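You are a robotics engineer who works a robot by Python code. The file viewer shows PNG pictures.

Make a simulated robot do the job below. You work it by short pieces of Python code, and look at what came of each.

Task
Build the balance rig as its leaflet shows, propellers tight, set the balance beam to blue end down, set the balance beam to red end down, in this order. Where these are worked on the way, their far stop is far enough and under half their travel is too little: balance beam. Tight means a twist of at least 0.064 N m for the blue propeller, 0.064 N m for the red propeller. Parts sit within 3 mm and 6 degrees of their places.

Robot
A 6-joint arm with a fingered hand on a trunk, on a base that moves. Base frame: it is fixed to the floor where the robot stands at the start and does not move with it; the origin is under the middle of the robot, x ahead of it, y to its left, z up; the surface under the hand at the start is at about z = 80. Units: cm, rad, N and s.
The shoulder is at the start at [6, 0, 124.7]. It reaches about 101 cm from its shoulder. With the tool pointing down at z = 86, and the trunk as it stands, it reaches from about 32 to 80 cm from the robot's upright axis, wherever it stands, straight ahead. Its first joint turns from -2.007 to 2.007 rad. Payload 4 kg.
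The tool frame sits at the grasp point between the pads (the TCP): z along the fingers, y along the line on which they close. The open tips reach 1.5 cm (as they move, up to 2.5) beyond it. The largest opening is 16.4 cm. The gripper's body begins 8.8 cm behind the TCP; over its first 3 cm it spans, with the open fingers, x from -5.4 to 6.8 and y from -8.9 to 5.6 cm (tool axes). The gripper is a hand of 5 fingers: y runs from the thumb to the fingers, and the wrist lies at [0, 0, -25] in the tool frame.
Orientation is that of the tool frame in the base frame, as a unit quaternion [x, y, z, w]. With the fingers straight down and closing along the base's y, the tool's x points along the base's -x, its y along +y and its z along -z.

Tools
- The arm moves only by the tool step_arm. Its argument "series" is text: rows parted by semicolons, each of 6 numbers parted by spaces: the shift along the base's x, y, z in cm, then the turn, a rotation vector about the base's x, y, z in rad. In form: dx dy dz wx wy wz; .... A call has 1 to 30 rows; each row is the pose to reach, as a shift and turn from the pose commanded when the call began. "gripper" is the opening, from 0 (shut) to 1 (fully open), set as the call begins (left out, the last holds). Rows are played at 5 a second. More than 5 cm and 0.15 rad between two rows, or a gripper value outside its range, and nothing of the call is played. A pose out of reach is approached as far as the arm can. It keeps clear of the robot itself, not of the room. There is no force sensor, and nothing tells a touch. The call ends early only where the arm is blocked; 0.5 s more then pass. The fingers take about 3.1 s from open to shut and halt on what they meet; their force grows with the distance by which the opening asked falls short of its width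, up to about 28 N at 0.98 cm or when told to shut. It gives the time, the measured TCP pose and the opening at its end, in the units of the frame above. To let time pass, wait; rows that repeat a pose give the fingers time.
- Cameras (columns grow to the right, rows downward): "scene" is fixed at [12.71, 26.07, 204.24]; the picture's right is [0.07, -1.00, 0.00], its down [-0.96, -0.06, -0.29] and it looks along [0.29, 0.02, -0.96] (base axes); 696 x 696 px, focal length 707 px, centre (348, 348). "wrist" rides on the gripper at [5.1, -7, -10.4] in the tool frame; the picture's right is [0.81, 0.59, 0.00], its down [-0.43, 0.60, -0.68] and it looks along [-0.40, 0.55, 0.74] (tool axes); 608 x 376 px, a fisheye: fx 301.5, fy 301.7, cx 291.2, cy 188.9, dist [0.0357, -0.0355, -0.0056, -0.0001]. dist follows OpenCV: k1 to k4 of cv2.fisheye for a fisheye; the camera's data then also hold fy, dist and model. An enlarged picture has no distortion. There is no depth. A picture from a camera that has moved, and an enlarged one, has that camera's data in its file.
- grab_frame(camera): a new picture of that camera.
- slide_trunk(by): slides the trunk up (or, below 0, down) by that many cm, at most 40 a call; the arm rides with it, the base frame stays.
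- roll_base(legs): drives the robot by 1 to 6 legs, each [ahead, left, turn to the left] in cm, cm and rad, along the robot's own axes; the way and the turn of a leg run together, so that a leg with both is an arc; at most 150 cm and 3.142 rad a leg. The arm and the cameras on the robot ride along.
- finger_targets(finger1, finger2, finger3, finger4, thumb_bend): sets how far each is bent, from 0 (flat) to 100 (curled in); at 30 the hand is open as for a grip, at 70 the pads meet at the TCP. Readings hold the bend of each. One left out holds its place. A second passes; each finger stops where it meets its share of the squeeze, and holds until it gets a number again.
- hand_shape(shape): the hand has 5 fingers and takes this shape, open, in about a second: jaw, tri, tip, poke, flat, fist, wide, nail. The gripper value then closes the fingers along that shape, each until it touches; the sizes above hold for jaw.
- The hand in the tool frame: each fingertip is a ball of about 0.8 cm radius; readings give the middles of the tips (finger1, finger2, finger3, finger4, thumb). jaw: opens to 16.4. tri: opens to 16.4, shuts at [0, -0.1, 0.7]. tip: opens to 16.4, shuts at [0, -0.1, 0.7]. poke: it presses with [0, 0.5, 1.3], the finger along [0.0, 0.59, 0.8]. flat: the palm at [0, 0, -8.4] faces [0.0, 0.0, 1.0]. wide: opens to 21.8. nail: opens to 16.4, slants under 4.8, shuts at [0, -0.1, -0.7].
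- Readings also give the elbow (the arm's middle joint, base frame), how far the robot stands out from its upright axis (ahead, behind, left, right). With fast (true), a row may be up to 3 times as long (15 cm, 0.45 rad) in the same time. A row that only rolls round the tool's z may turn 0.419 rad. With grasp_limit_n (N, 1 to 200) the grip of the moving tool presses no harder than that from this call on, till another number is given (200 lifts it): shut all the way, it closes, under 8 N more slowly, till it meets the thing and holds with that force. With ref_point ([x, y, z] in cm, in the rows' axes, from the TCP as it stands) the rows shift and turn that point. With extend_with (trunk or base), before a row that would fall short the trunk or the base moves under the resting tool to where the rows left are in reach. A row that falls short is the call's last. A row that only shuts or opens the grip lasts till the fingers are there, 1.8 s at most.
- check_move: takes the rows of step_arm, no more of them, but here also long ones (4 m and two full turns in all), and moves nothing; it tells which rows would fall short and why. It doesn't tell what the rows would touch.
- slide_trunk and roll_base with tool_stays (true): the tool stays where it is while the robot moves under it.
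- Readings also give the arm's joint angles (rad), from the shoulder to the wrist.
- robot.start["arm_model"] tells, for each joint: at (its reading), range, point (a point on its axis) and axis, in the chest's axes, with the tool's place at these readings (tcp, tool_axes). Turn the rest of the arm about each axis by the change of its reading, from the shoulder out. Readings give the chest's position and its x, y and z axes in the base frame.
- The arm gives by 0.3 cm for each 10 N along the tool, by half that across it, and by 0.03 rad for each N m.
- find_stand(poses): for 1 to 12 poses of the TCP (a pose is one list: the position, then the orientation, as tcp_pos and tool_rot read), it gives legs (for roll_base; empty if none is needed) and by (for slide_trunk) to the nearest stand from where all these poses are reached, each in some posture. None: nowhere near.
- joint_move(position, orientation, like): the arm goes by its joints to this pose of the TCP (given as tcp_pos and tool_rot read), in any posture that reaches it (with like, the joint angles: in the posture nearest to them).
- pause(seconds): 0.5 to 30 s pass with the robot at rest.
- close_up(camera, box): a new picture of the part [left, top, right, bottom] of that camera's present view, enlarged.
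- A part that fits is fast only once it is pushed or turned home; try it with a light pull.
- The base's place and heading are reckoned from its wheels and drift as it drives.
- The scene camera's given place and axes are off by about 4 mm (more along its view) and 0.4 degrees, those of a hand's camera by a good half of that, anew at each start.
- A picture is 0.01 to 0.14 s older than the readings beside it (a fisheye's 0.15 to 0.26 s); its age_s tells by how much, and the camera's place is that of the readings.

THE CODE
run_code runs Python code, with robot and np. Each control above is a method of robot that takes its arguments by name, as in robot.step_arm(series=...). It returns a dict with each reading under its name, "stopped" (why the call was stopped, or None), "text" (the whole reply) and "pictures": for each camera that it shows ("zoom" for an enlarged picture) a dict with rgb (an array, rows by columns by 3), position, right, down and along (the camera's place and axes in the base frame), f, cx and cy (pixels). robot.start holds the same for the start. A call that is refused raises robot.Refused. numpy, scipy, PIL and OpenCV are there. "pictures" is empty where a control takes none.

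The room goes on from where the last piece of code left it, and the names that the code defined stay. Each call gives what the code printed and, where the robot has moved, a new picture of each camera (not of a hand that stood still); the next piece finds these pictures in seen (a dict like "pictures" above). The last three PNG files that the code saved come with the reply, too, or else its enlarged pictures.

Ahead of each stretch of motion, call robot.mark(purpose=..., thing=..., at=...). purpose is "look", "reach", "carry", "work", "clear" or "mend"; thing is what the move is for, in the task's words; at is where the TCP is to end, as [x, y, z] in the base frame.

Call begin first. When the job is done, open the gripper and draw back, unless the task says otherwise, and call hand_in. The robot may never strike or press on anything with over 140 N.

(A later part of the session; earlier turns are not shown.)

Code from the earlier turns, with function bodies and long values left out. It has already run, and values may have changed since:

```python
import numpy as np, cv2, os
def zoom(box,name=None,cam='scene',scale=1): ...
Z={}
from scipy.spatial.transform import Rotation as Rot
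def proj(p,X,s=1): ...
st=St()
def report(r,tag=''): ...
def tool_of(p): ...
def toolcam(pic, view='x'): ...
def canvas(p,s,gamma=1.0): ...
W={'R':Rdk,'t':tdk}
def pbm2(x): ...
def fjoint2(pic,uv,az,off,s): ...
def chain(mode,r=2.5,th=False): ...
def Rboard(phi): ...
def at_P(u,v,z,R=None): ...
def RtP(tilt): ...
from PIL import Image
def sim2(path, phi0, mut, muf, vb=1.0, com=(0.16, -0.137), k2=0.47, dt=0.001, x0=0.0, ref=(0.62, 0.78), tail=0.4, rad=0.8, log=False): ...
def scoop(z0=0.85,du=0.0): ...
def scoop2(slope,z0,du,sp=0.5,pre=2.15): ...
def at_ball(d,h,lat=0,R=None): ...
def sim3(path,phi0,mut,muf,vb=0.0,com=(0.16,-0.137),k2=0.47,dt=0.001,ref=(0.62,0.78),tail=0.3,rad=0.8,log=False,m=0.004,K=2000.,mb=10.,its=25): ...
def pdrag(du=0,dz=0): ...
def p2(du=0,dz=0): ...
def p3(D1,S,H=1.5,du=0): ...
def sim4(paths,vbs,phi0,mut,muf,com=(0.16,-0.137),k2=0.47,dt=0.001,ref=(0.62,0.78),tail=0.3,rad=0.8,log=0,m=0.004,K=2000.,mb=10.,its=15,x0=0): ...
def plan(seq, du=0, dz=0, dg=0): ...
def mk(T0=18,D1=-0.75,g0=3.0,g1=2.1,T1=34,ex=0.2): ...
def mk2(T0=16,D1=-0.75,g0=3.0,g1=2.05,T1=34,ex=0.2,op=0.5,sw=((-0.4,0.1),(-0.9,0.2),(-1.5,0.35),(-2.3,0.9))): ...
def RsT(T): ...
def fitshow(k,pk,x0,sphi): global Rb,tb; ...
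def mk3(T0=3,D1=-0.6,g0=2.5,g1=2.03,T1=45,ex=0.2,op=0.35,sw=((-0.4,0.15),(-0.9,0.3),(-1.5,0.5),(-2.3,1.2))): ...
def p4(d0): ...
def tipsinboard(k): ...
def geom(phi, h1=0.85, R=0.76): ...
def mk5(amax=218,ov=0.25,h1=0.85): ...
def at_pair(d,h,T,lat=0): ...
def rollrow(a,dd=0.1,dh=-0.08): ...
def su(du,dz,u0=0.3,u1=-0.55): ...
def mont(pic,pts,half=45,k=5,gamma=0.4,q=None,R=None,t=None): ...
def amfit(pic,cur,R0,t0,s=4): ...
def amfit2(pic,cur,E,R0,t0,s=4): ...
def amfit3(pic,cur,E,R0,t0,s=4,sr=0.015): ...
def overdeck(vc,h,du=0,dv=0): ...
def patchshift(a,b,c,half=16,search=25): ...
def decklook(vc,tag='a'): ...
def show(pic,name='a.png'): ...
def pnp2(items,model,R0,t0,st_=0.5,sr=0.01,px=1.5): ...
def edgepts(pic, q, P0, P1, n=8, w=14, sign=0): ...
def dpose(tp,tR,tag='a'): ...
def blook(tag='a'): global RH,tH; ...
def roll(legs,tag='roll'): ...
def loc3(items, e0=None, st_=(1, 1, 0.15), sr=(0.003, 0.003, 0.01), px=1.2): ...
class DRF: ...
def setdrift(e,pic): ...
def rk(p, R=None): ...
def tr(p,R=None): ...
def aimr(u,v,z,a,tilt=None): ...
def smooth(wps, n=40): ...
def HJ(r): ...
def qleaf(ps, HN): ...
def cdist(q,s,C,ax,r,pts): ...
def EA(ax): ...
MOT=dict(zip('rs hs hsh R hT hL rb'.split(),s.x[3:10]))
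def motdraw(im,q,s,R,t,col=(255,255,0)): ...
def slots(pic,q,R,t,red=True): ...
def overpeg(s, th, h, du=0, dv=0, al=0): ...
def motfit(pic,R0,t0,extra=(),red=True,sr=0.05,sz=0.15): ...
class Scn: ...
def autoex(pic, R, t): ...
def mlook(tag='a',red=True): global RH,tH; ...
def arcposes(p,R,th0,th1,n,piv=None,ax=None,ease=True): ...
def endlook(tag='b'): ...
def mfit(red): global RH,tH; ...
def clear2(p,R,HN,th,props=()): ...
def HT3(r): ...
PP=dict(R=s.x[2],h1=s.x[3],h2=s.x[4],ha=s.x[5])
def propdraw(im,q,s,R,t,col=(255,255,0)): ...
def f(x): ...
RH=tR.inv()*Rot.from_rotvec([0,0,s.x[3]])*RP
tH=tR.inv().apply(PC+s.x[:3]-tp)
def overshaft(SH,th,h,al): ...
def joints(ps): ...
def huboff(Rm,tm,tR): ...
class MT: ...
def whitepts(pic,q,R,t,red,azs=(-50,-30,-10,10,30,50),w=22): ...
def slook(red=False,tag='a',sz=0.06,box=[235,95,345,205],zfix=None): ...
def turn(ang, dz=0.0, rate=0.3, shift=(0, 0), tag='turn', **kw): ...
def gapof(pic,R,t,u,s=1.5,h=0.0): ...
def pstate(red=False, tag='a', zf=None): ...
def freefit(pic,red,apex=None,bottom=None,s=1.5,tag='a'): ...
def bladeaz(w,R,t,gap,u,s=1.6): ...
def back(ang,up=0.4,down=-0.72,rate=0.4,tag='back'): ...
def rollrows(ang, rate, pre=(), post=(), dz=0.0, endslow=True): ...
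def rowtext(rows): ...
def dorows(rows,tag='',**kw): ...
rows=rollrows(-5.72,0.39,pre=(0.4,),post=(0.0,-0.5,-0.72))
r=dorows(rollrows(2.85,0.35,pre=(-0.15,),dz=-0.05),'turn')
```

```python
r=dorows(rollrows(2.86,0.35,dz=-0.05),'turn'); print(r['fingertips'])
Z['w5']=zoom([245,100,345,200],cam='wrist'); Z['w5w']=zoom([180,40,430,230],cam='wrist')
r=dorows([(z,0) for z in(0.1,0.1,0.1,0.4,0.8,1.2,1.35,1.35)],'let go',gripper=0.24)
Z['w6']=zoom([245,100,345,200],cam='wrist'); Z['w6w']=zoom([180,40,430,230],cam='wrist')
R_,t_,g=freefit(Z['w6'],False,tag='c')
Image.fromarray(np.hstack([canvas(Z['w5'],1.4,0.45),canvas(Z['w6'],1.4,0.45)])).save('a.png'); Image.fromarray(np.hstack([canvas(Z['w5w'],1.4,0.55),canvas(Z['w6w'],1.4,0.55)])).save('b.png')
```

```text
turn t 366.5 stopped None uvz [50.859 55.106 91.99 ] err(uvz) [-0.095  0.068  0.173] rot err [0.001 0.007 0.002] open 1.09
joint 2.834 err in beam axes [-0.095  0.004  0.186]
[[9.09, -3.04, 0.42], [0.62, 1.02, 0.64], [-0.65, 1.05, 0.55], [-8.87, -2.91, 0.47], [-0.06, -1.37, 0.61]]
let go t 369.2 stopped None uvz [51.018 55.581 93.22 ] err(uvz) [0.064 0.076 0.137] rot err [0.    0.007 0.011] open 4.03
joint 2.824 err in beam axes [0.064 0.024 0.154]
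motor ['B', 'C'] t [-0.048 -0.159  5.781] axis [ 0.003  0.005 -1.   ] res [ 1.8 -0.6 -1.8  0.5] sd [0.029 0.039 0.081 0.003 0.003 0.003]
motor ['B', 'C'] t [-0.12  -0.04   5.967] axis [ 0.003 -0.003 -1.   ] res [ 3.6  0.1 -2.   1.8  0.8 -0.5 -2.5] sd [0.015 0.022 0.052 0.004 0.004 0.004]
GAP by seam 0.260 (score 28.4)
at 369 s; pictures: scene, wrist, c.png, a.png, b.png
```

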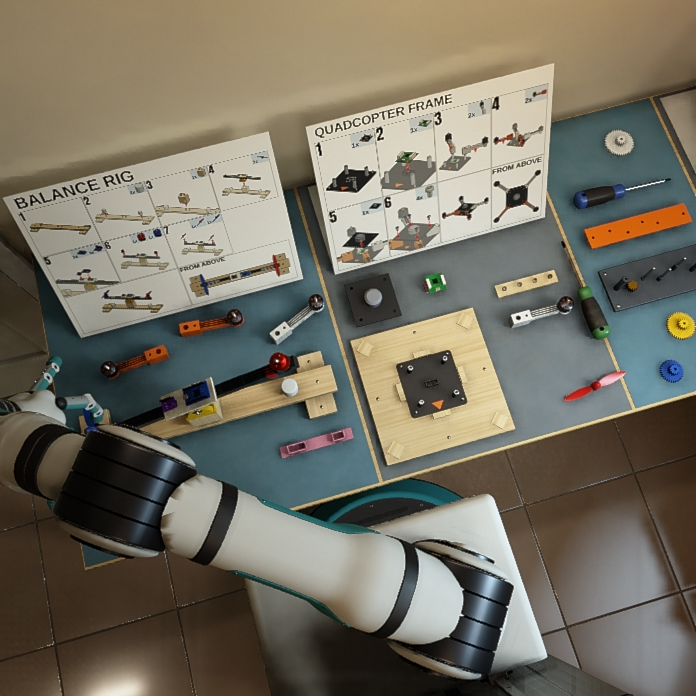

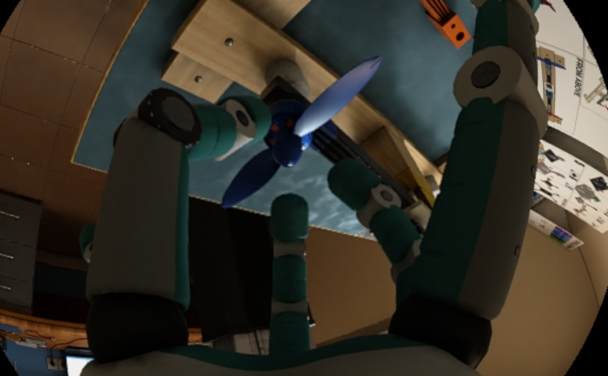

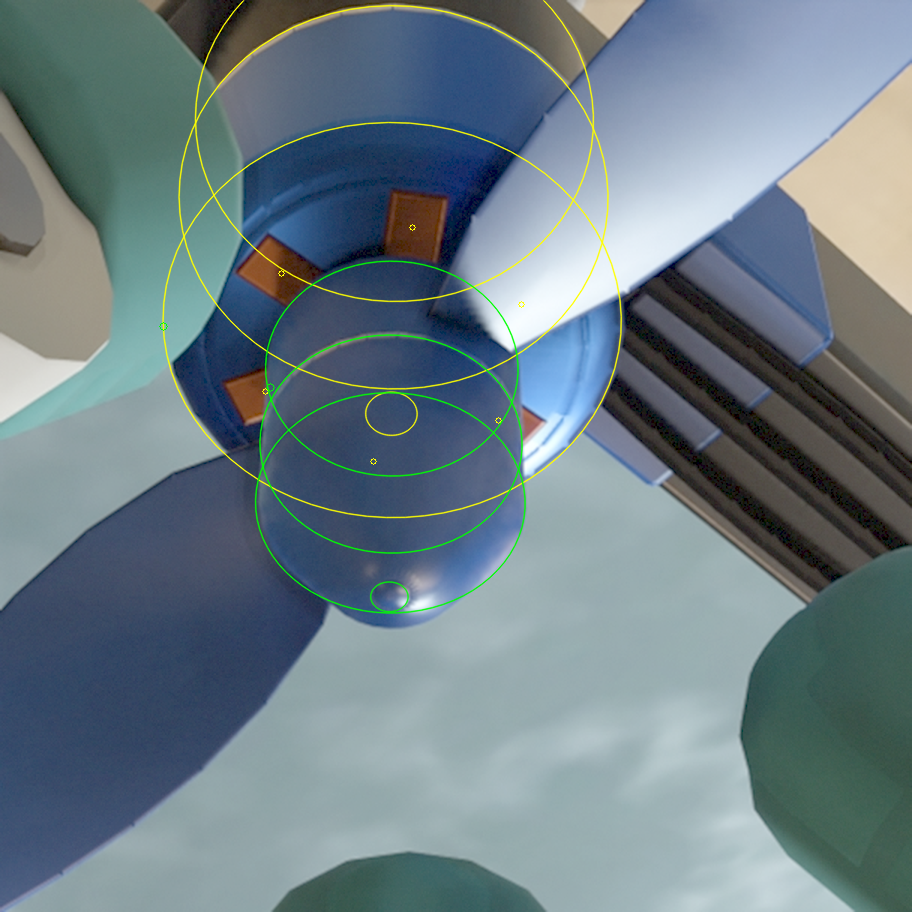

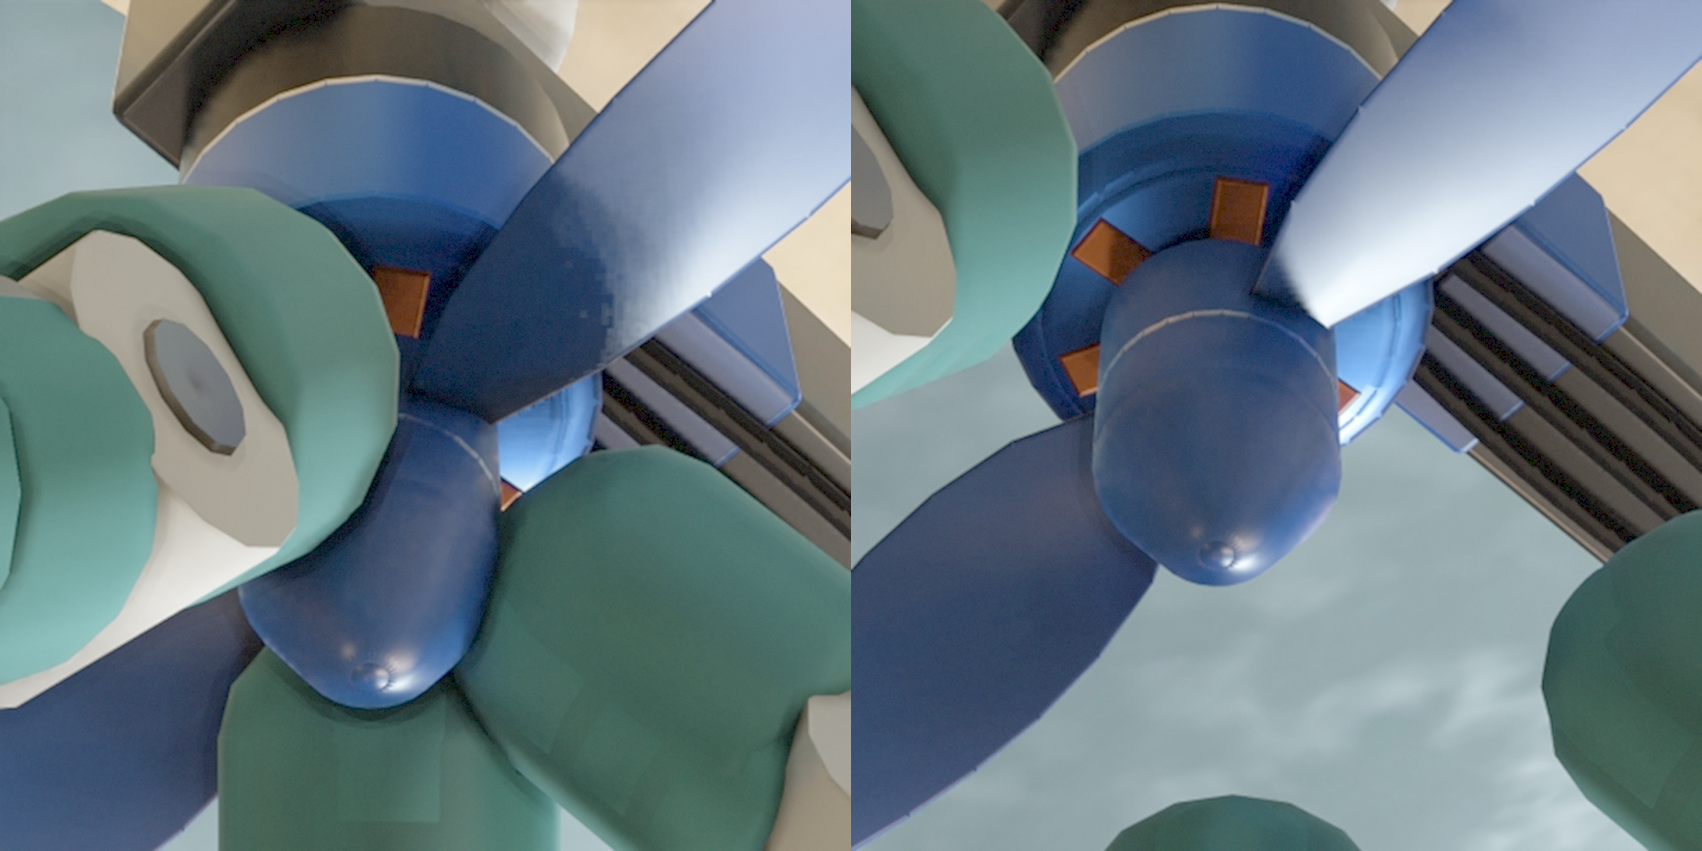

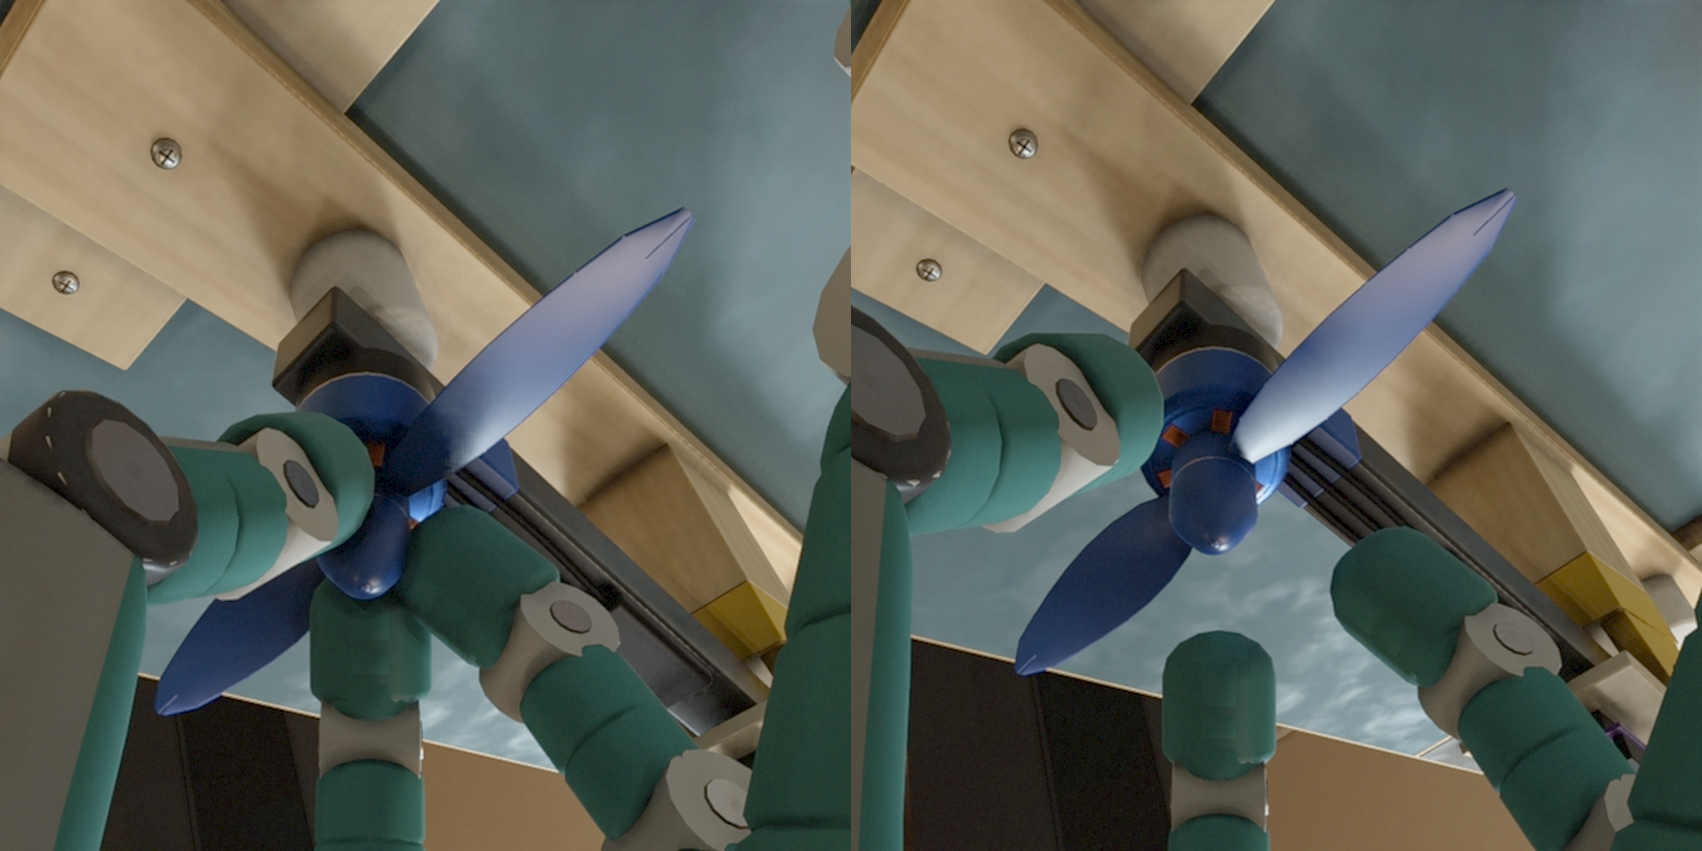

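```python
bladeaz(Z['w6w'],R_,t_,g,(662,192),1.4)
r=dorows(rollrows(-4.12,0.39,post=(-0.45,-0.95,-1.2)),'back',gripper=0.2)
Z['x1w']=zoom([180,40,430,230],cam='wrist')
r=dorows([(0,0)]*2,'grip',gripper=0.0); print(r['fingertips'])
Z['x2']=zoom([245,100,345,200],cam='wrist'); Z['x2w']=zoom([180,40,430,230],cam='wrist')
Image.fromarray(np.hstack([canvas(Z['x1w'],1.4,0.55),canvas(Z['x2w'],1.4,0.55)])).save('b.png')
```

```text
tip r 6.362267877142343 delta deg -12.808181462368095 on motor 14.883686600340727
back t 372.8 stopped None uvz [50.839 55.167 92.33 ] err(uvz) [-0.116  0.077  0.373] rot err [-0.002  0.003  0.006] open 3.22
joint -1.285 err in beam axes [-0.116 -0.056  0.376]
grip t 374.5 stopped None uvz [50.87  55.166 92.31 ] err(uvz) [-0.084  0.076  0.353] rot err [-0.     0.004  0.003] open 0.81
joint -1.285 err in beam axes [-0.084 -0.05   0.357]
[[10.79, -3.47, -0.67], [0.82, 1.08, 0.68], [-0.65, 1.09, 0.76], [-10.69, -3.51, -0.61], [0.06, -1.16, 0.7]]
at 374 s; pictures: scene, wrist, b.png
```

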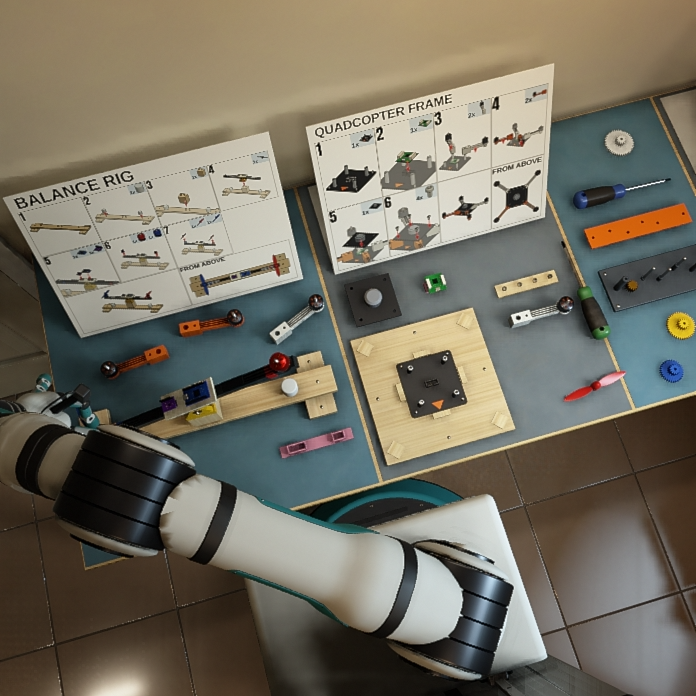

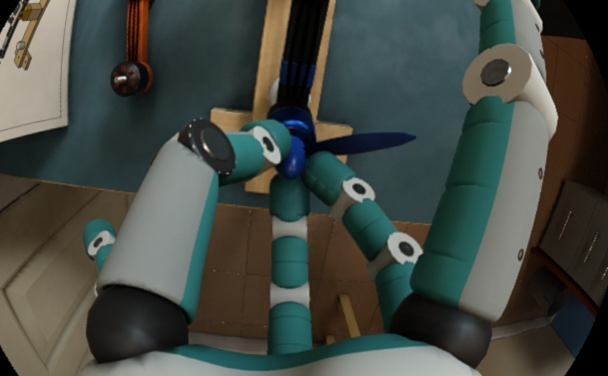

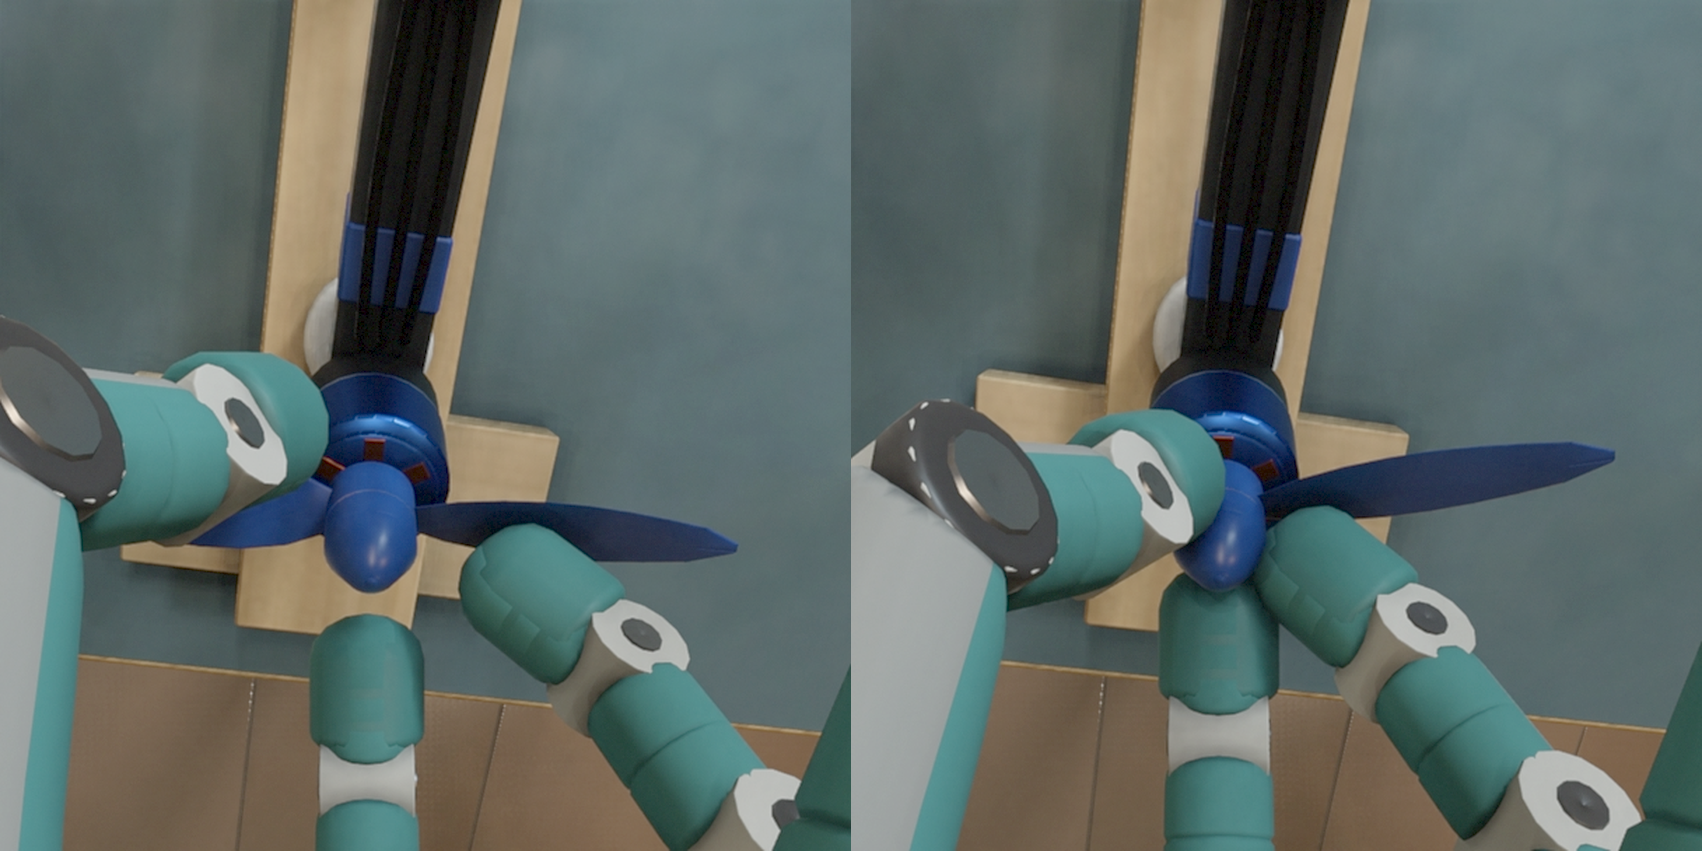

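```python
import inspect
w=zoom([180,40,430,230],'a.png',cam='wrist')
print({k:v for k,v in st.last.items() if k not in('pictures','text')})
r=robot.grab_frame(camera='scene'); Image.fromarray(r['pictures']['scene']['rgb']).save('b.png')
```

```text
{'stopped': None, 'time': 374.5, 'tcp_pos': [29.38, 69.05, 92.31], 'tool_rot': [-0.524, 0.833, -0.172, -0.041], 'opening': 0.81, 'shape': 'tri', 'bend': [10.0, 67.0, 67.0, 10.0, 68.0], 'fingertips': [[10.79, -3.47, -0.67], [0.82, 1.08, 0.68], [-0.65, 1.09, 0.76], [-10.69, -3.51, -0.61], [0.06, -1.16, 0.7]], 'joint angles': [-0.937, 1.009, 0.0, 1.3, -0.223, 1.134, -1.285], 'elbow': [17.5, 45.79, 140.09], "joints allow a turn about the tool's z of": [4.189, -1.571], 'trunk travel left (down, up)': [-77.5, 21.5], 'robot x, y, heading': [2.62, 13.04, 0.339], 'stands out': [55.6, 32.4, 58.6, 31.8], 'chest position': [2.69, 13.49, 124.67], 'chest axes': [[0.9406, 0.3394, -0.001], [-0.3394, 0.9406, -0.003], [-0.0001, 0.0031, 1.0]]}
at 374 s; pictures: a.png, b.png
```

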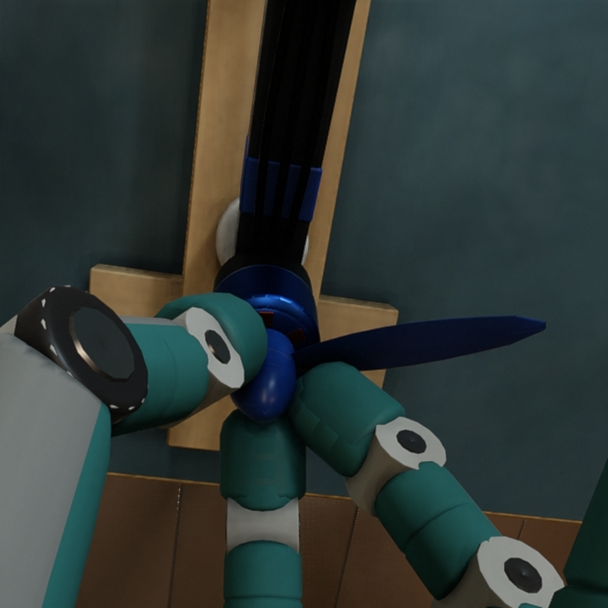

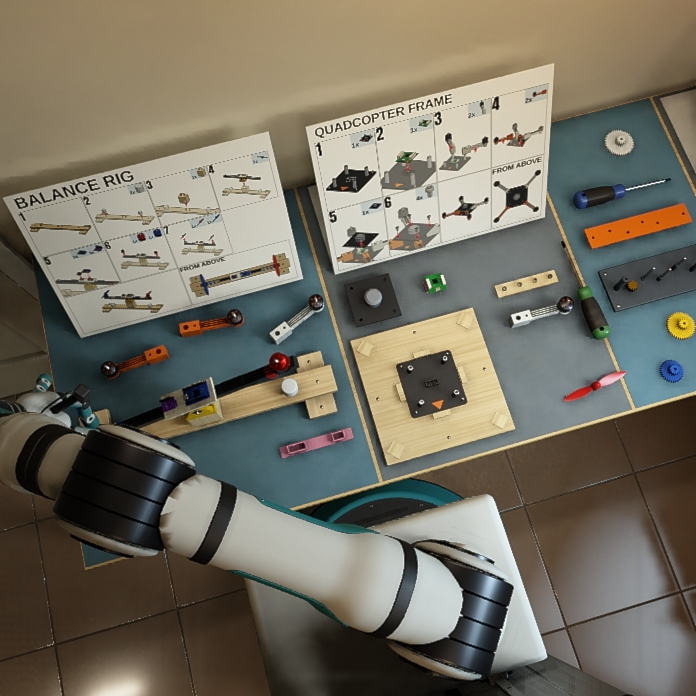

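```python
robot.mark(purpose='work',thing='blue propeller',at=[float(x) for x in st.p])
r=dorows(rollrows(4.1,0.35,pre=(-0.15,),dz=-0.06),'turn')
print(r['opening'],r['fingertips'])
w=zoom([180,40,430,230],'a.png',cam='wrist')
```

```text
turn t 377.8 stopped None uvz [50.851 55.173 92.2  ] err(uvz) [-0.103  0.156  0.44 ] rot err [0.006 0.007 0.007] open 0.87
joint 2.806 err in beam axes [-0.103 -0.006  0.466]
0.87 [[9.04, -2.92, 0.48], [0.71, 1.19, 0.63], [-0.83, 1.04, 0.78], [-9.5, -3.12, 0.3], [0.06, -1.16, 0.7]]
at 378 s; pictures: scene, wrist, a.png
```

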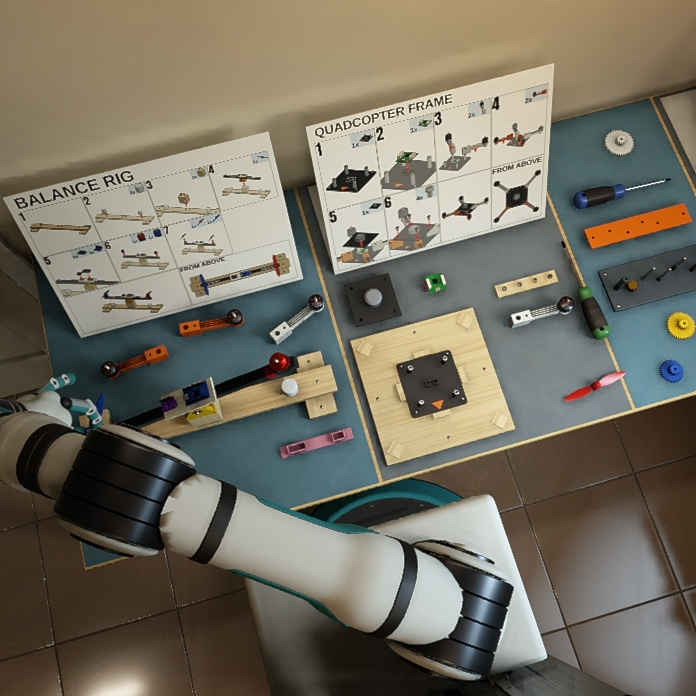

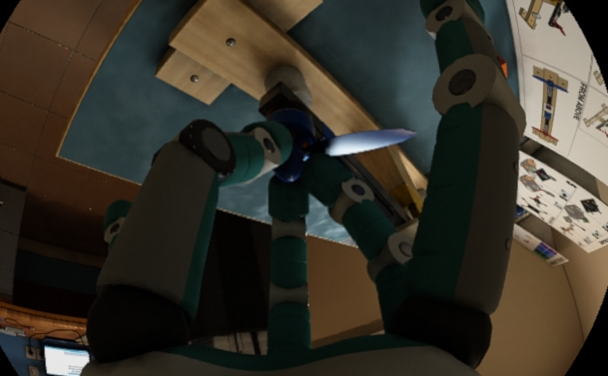

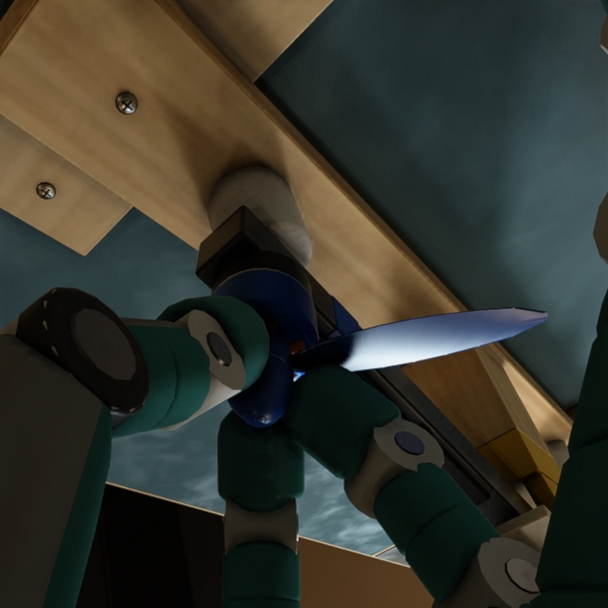

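```python
r=dorows([(z,0) for z in(0.1,0.1,0.1,0.4,0.8,1.2,1.35,1.35)],'let go',gripper=0.24)
pic=zoom([245,100,345,200],cam='wrist')
R_,t_,g=freefit(pic,False)
w=zoom([180,40,430,230],'b.png',cam='wrist',scale=1.6)
```

```text
let go t 380.6 stopped None uvz [50.866 55.571 93.11 ] err(uvz) [-0.088  0.087  0.083] rot err [0.002 0.008 0.003] open 3.97
joint 2.808 err in beam axes [-0.088  0.053  0.108]
motor ['B', 'C', 'D'] t [ 0.053 -0.228  5.443] axis [ 0.     0.005 -1.   ] res [ 1.6 -0.9 -0.2  1.6 -1.5 -0.8] sd [0.02  0.031 0.06  0.003 0.003 0.003]
motor [] t [-0.071 -0.241  5.78 ] axis [ 0.     0.005 -1.   ] res [-0.] sd [0.028 0.299 0.1   0.004 0.004 0.004]
GAP by seam 0.164 (score 0.4)
at 381 s; pictures: scene, wrist, a.png, b.png
```

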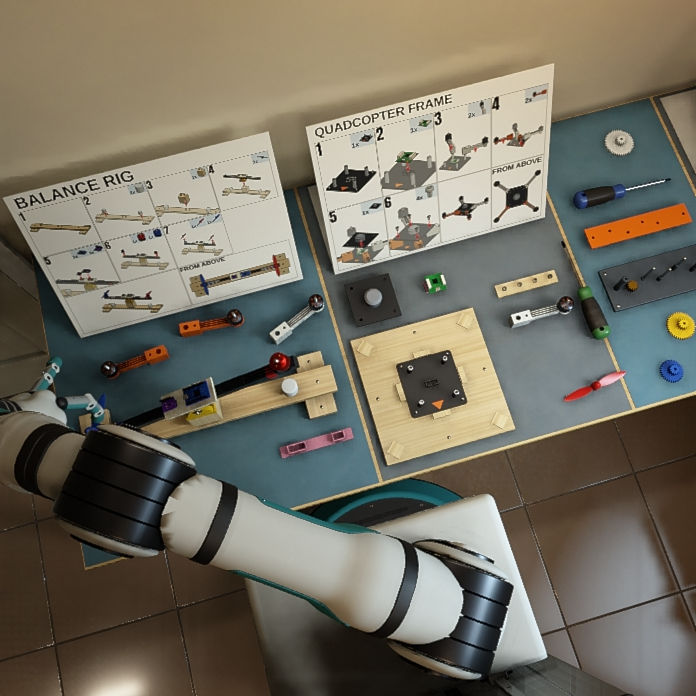

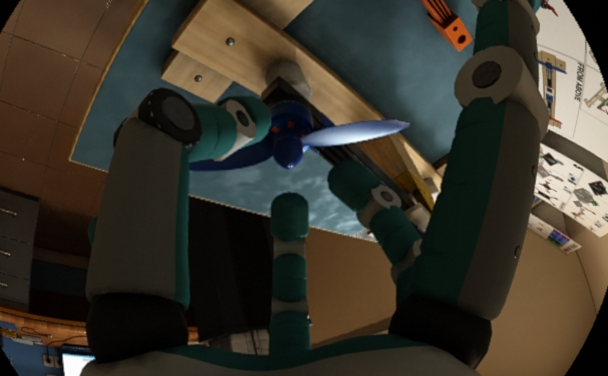

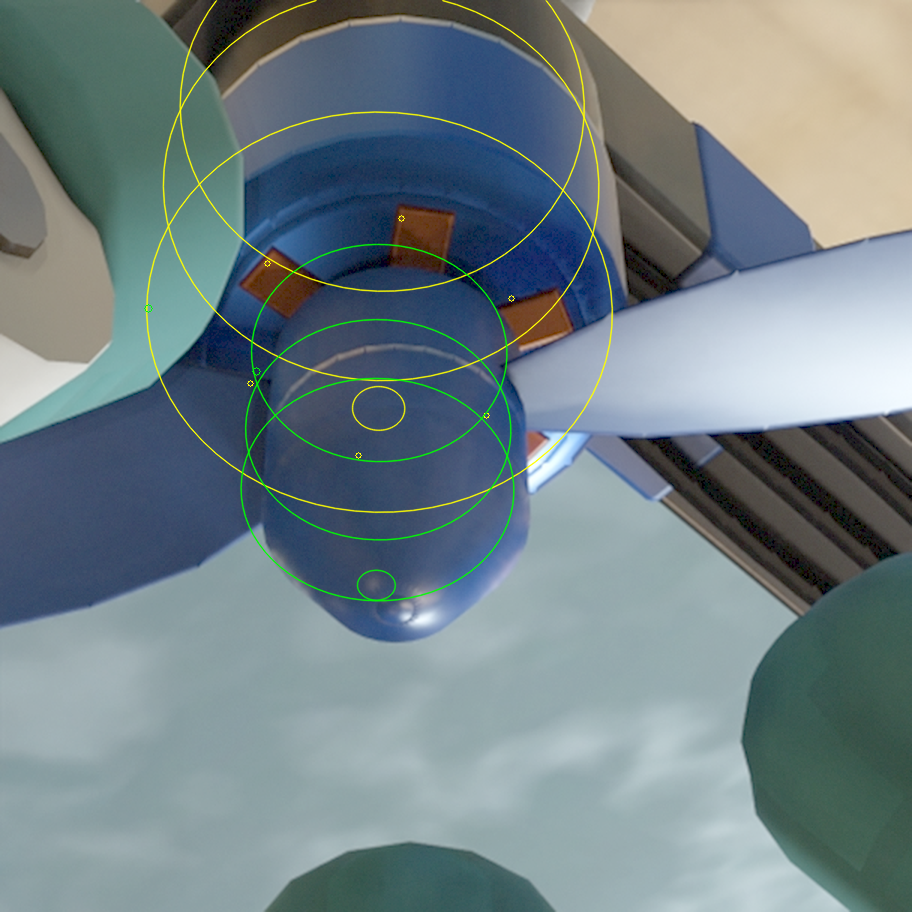

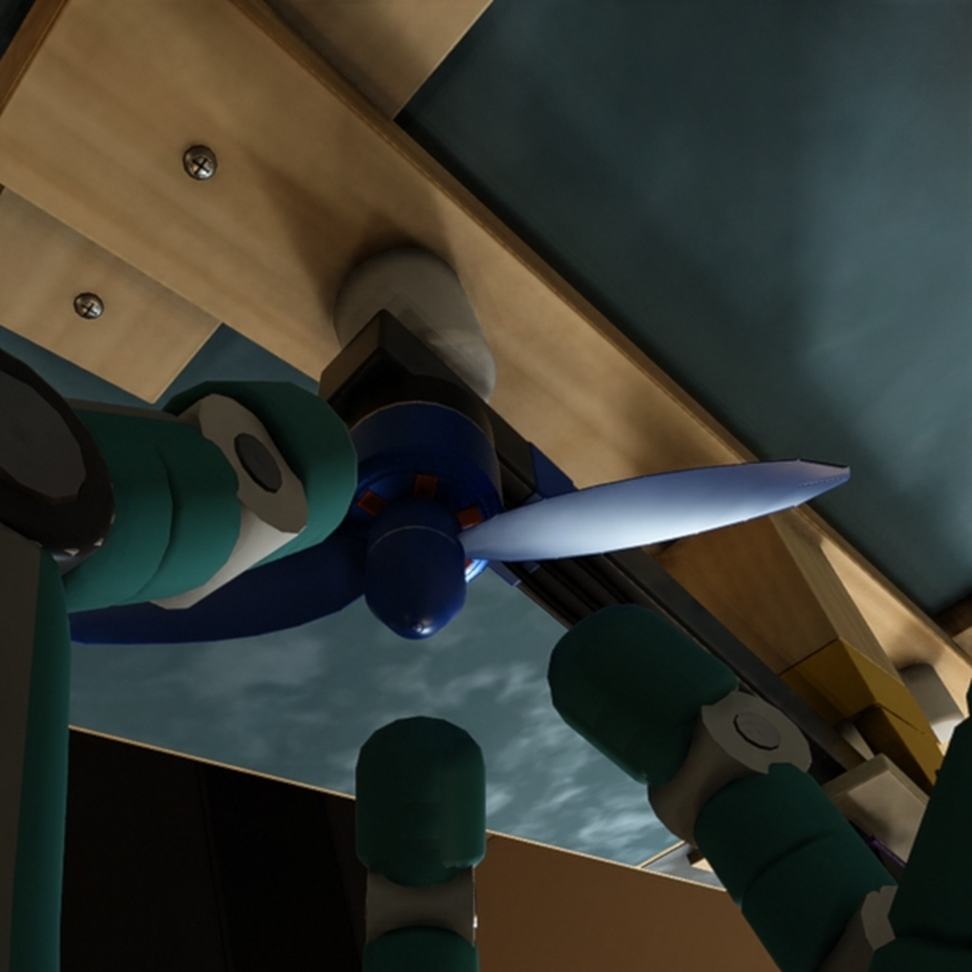

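```python
print(MOT,PP,tH,RH.as_rotvec())
tp,tR=tool_of(pic); print(tR.inv().apply(MT.C-tp))
```

```text
{'rs': np.float64(0.8315030091850503), 'hs': np.float64(2.7349989609597456), 'hsh': np.float64(3.4379267149169785), 'R': np.float64(1.391715641592297), 'hT': np.float64(2.5481534861144195), 'hL': np.float64(1.0593358261600696), 'rb': np.float64(1.350158229212512)} {'R': np.float64(0.7519765233750263), 'h1': np.float64(0.7874170109628332), 'h2': np.float64(1.3622731442579974), 'ha': np.float64(2.1824484075550203)} [-0.02   0.053  1.788] [ 2.006  2.416 -0.001]
[0.025 0.006 5.782]
at 381 s; pictures: none, as the robot has not moved
```

```python
def freefit2(pic,red,tag='a',sz=0.3):
    q=toolcam(pic); tp,tR=tool_of(pic); R0,t0=tR.inv()*MT.R,tR.inv().apply(MT.C-tp)
    best=max([(len(slots(pic,q,R0,t0+[a,b,0],red))-0.1*np.hypot(a,b),a,b) for a in np.arange(-0.6,0.61,0.2) for b in np.arange(-0.6,0.61,0.2)]); t1=t0+[best[1],best[2],0]
    R,t=motfit(pic,R0,t1,[],red,sr=0.003,sz=sz); ex=whitepts(pic,q,R,t,red,w=14); print(len(ex),'rim points'); R,t=motfit(pic,R0,t,ex,red,sr=0.004,sz=sz)
    ax=R.apply([0,0,1.]); toc=q['position']-t; er=toc-ax*(toc@ax); er/=np.linalg.norm(er)
    g=cv2.GaussianBlur(pic['rgb'].astype(np.float32),(0,0),0.9)[...,1 if red else 0]; gs=np.arange(-0.2,0.6,0.004); sc_=[]
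    for gg in gs:
        P=np.array([t+ax*(MOT['hs']+gg+PP['h1'])+Rot.from_rotvec(ax*a).apply(er)*PP['R'] for a in np.radians(np.arange(-35,36,2))]); uv=proj(q,P).astype(np.float32)
        f=lambda dy:cv2.remap(g,uv[None,:,0],uv[None,:,1]+dy,cv2.INTER_CUBIC)[0]; sc_.append(np.median(f(0)-0.5*(f(-3.5)+f(3.5))))
    gap=gs[int(np.argmax(sc_))]; print('GAP by seam %.3f (score %.1f)'%(gap,max(sc_)),'expected t',t0)
    im=canvas(pic,1.5,0.45); motdraw(im,q,1.5,R,t); propdraw(im,q,1.5,R,t+ax*(MOT['hs']+gap),(0,255,0)); Image.fromarray(im).save(tag+'.png'); return R,t,gap
pic=zoom([245,100,345,200],cam='wrist')
R_,t_,g=freefit2(pic,False)
w=zoom([180,40,430,230],cam='wrist')
bladeaz(w,R_,t_,g,(850,472),1.6)
```

```text
motor ['B', 'C', 'D'] t [ 0.102 -0.296  5.303] axis [ 0.001  0.005 -1.   ] res [ 0.2 -0.9 -0.1  1.3 -0.  -0.4] sd [0.024 0.037 0.071 0.003 0.003 0.003]
3 rim points
motor ['B', 'C', 'D'] t [-0.06  -0.067  5.678] axis [ 0.008 -0.008 -1.   ] res [ 4.5  0.7 -0.4  3.2 -3.8  0.1  0.  -2.1 -2.8] sd [0.013 0.021 0.047 0.003 0.003 0.003]
GAP by seam 0.232 (score 20.8) expected t [0.025 0.006 5.782]
tip r 6.301772946095785 delta deg 22.996093401772917 on motor -20.294598678962885
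at 381 s; pictures: a.png
```

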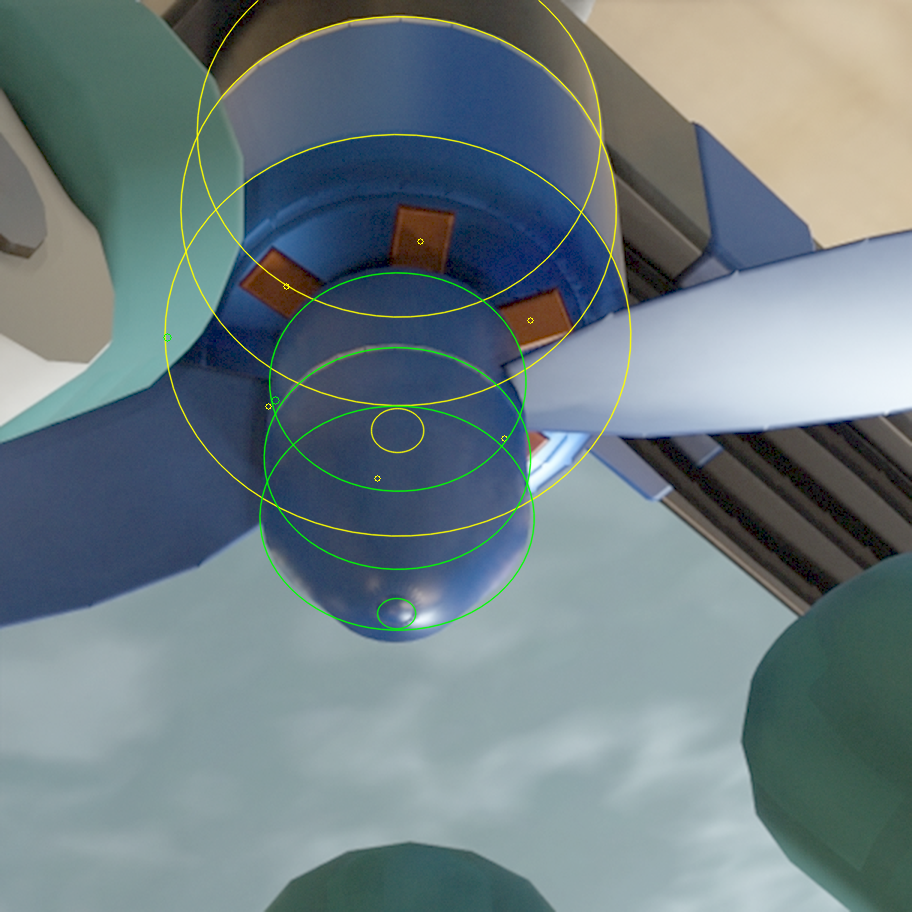

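```python
r=dorows(rollrows(-5.72,0.39,post=(-0.45,-0.95,-1.25)),'back',gripper=0.2)
w=zoom([180,40,430,230],'a.png',cam='wrist')
```

```text
back t 384.9 stopped None uvz [50.814 55.218 92.08 ] err(uvz) [-0.14   0.166  0.226] rot err [-0.002  0.002  0.007] open 3.32
joint -2.906 err in beam axes [-0.14   0.078  0.269]
at 385 s; pictures: scene, wrist, a.png
```

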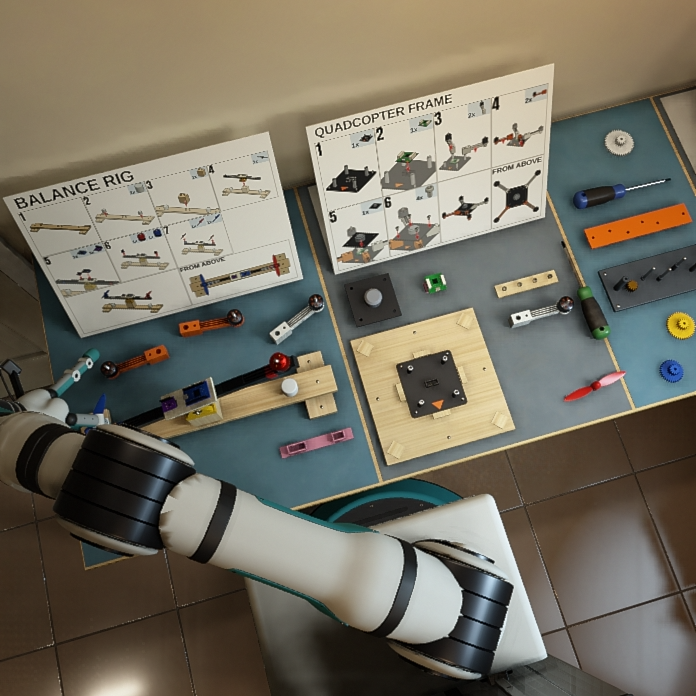

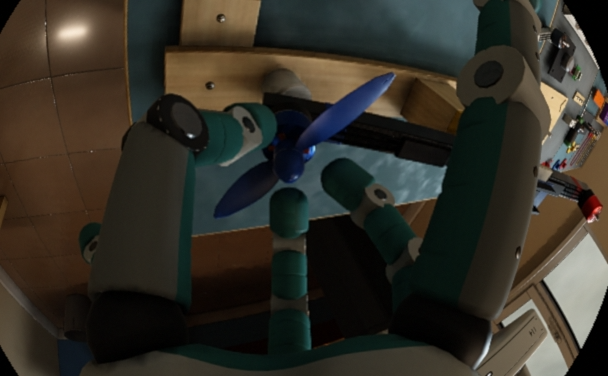

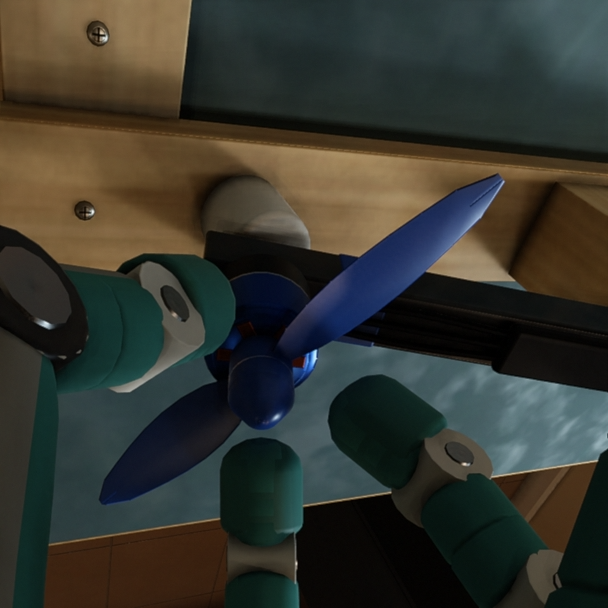

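```python
r=dorows([(0,0)]*2,'grip',gripper=0.0); print(r['fingertips'])
w0=zoom([180,40,430,230],'a.png',cam='wrist')
r=dorows(rollrows(5.72,0.37,pre=(-0.1,),dz=-0.075),'turn'); print(r['fingertips'])
w=zoom([180,40,430,230],'b.png',cam='wrist')
```

```text
grip t 386.9 stopped None uvz [51.036 55.096 92.   ] err(uvz) [0.082 0.044 0.146] rot err [-0.002  0.002  0.007] open 1.14
joint -2.906 err in beam axes [ 0.082 -0.009  0.152]
[[10.06, -3.28, -0.14], [0.75, 0.94, 0.6], [-0.85, 1.06, 0.67], [-10.1, -3.26, -0.18], [-0.07, -1.13, 0.58]]
turn t 391.2 stopped None uvz [50.993 55.123 91.95 ] err(uvz) [0.038 0.131 0.26 ] rot err [-0.001  0.004  0.003] open 1.14
joint 2.813 err in beam axes [0.038 0.033 0.289]
[[8.93, -2.86, 0.51], [0.75, 0.94, 0.6], [-0.76, 0.97, 0.61], [-8.87, -2.9, 0.52], [-0.03, -1.2, 0.6]]
at 391 s; pictures: scene, wrist, a.png, b.png
```

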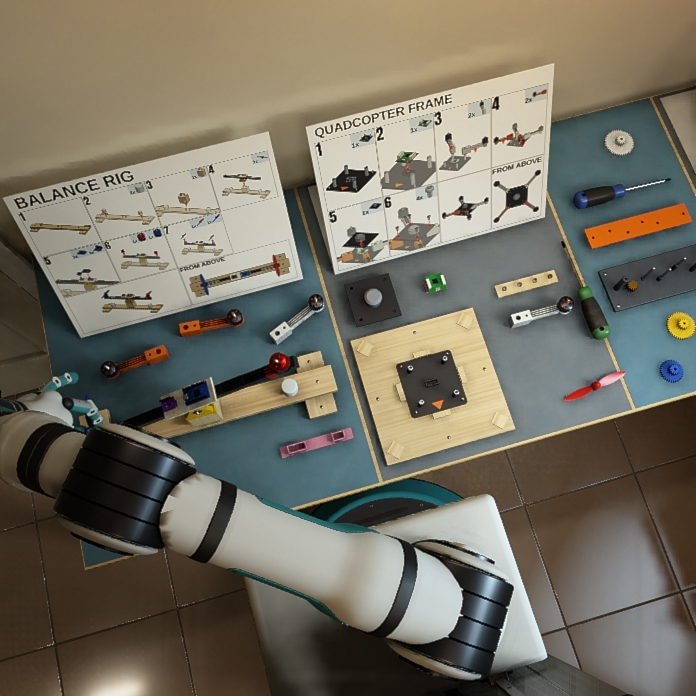

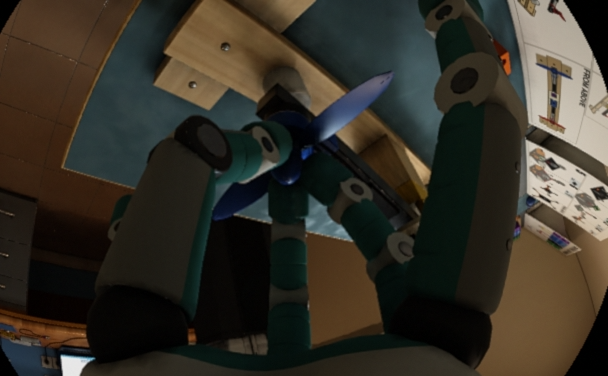

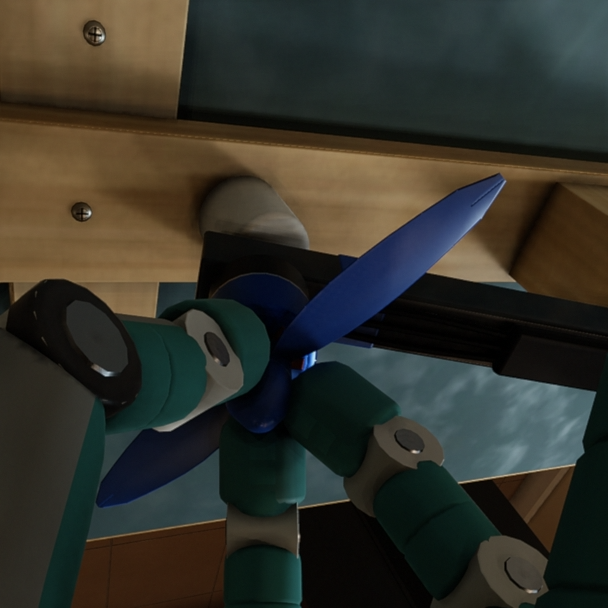

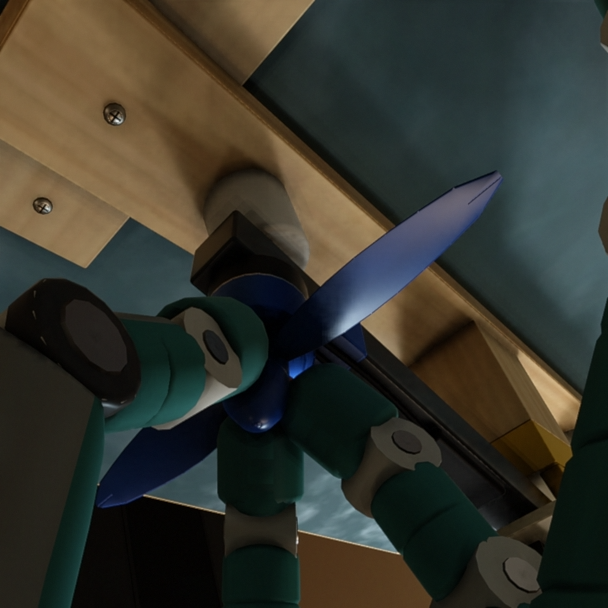

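```python
r=dorows([(z,0) for z in(0.1,0.1,0.1,0.4,0.8,1.2,1.35,1.35)],'let go',gripper=0.24)
pic=zoom([245,100,345,200],cam='wrist')
R_,t_,g=freefit2(pic,False,sz=0.15)
w=zoom([180,40,430,230],'b.png',cam='wrist',scale=1.6)
```

```text
let go t 393.9 stopped None uvz [50.947 55.532 93.14 ] err(uvz) [-0.007  0.073  0.183] rot err [-0.001  0.006  0.009] open 3.82
joint 2.806 err in beam axes [-0.006  0.006  0.197]
motor ['B', 'C'] t [ 0.007 -0.394  5.188] axis [ 0.002  0.009 -1.   ] res [ 3.8  1.7 -3.8 -1.8] sd [0.035 0.048 0.097 0.003 0.003 0.003]
2 rim points
motor ['B', 'C'] t [-0.149 -0.223  5.495] axis [ 0.011  0.003 -1.   ] res [ 4.1  2.1 -5.4  0.8  0.6 -3.8] sd [0.017 0.028 0.058 0.004 0.004 0.004]
GAP by seam 0.152 (score 9.9) expected t [-0.138 -0.064  5.871]
at 394 s; pictures: scene, wrist, a.png, b.png
```

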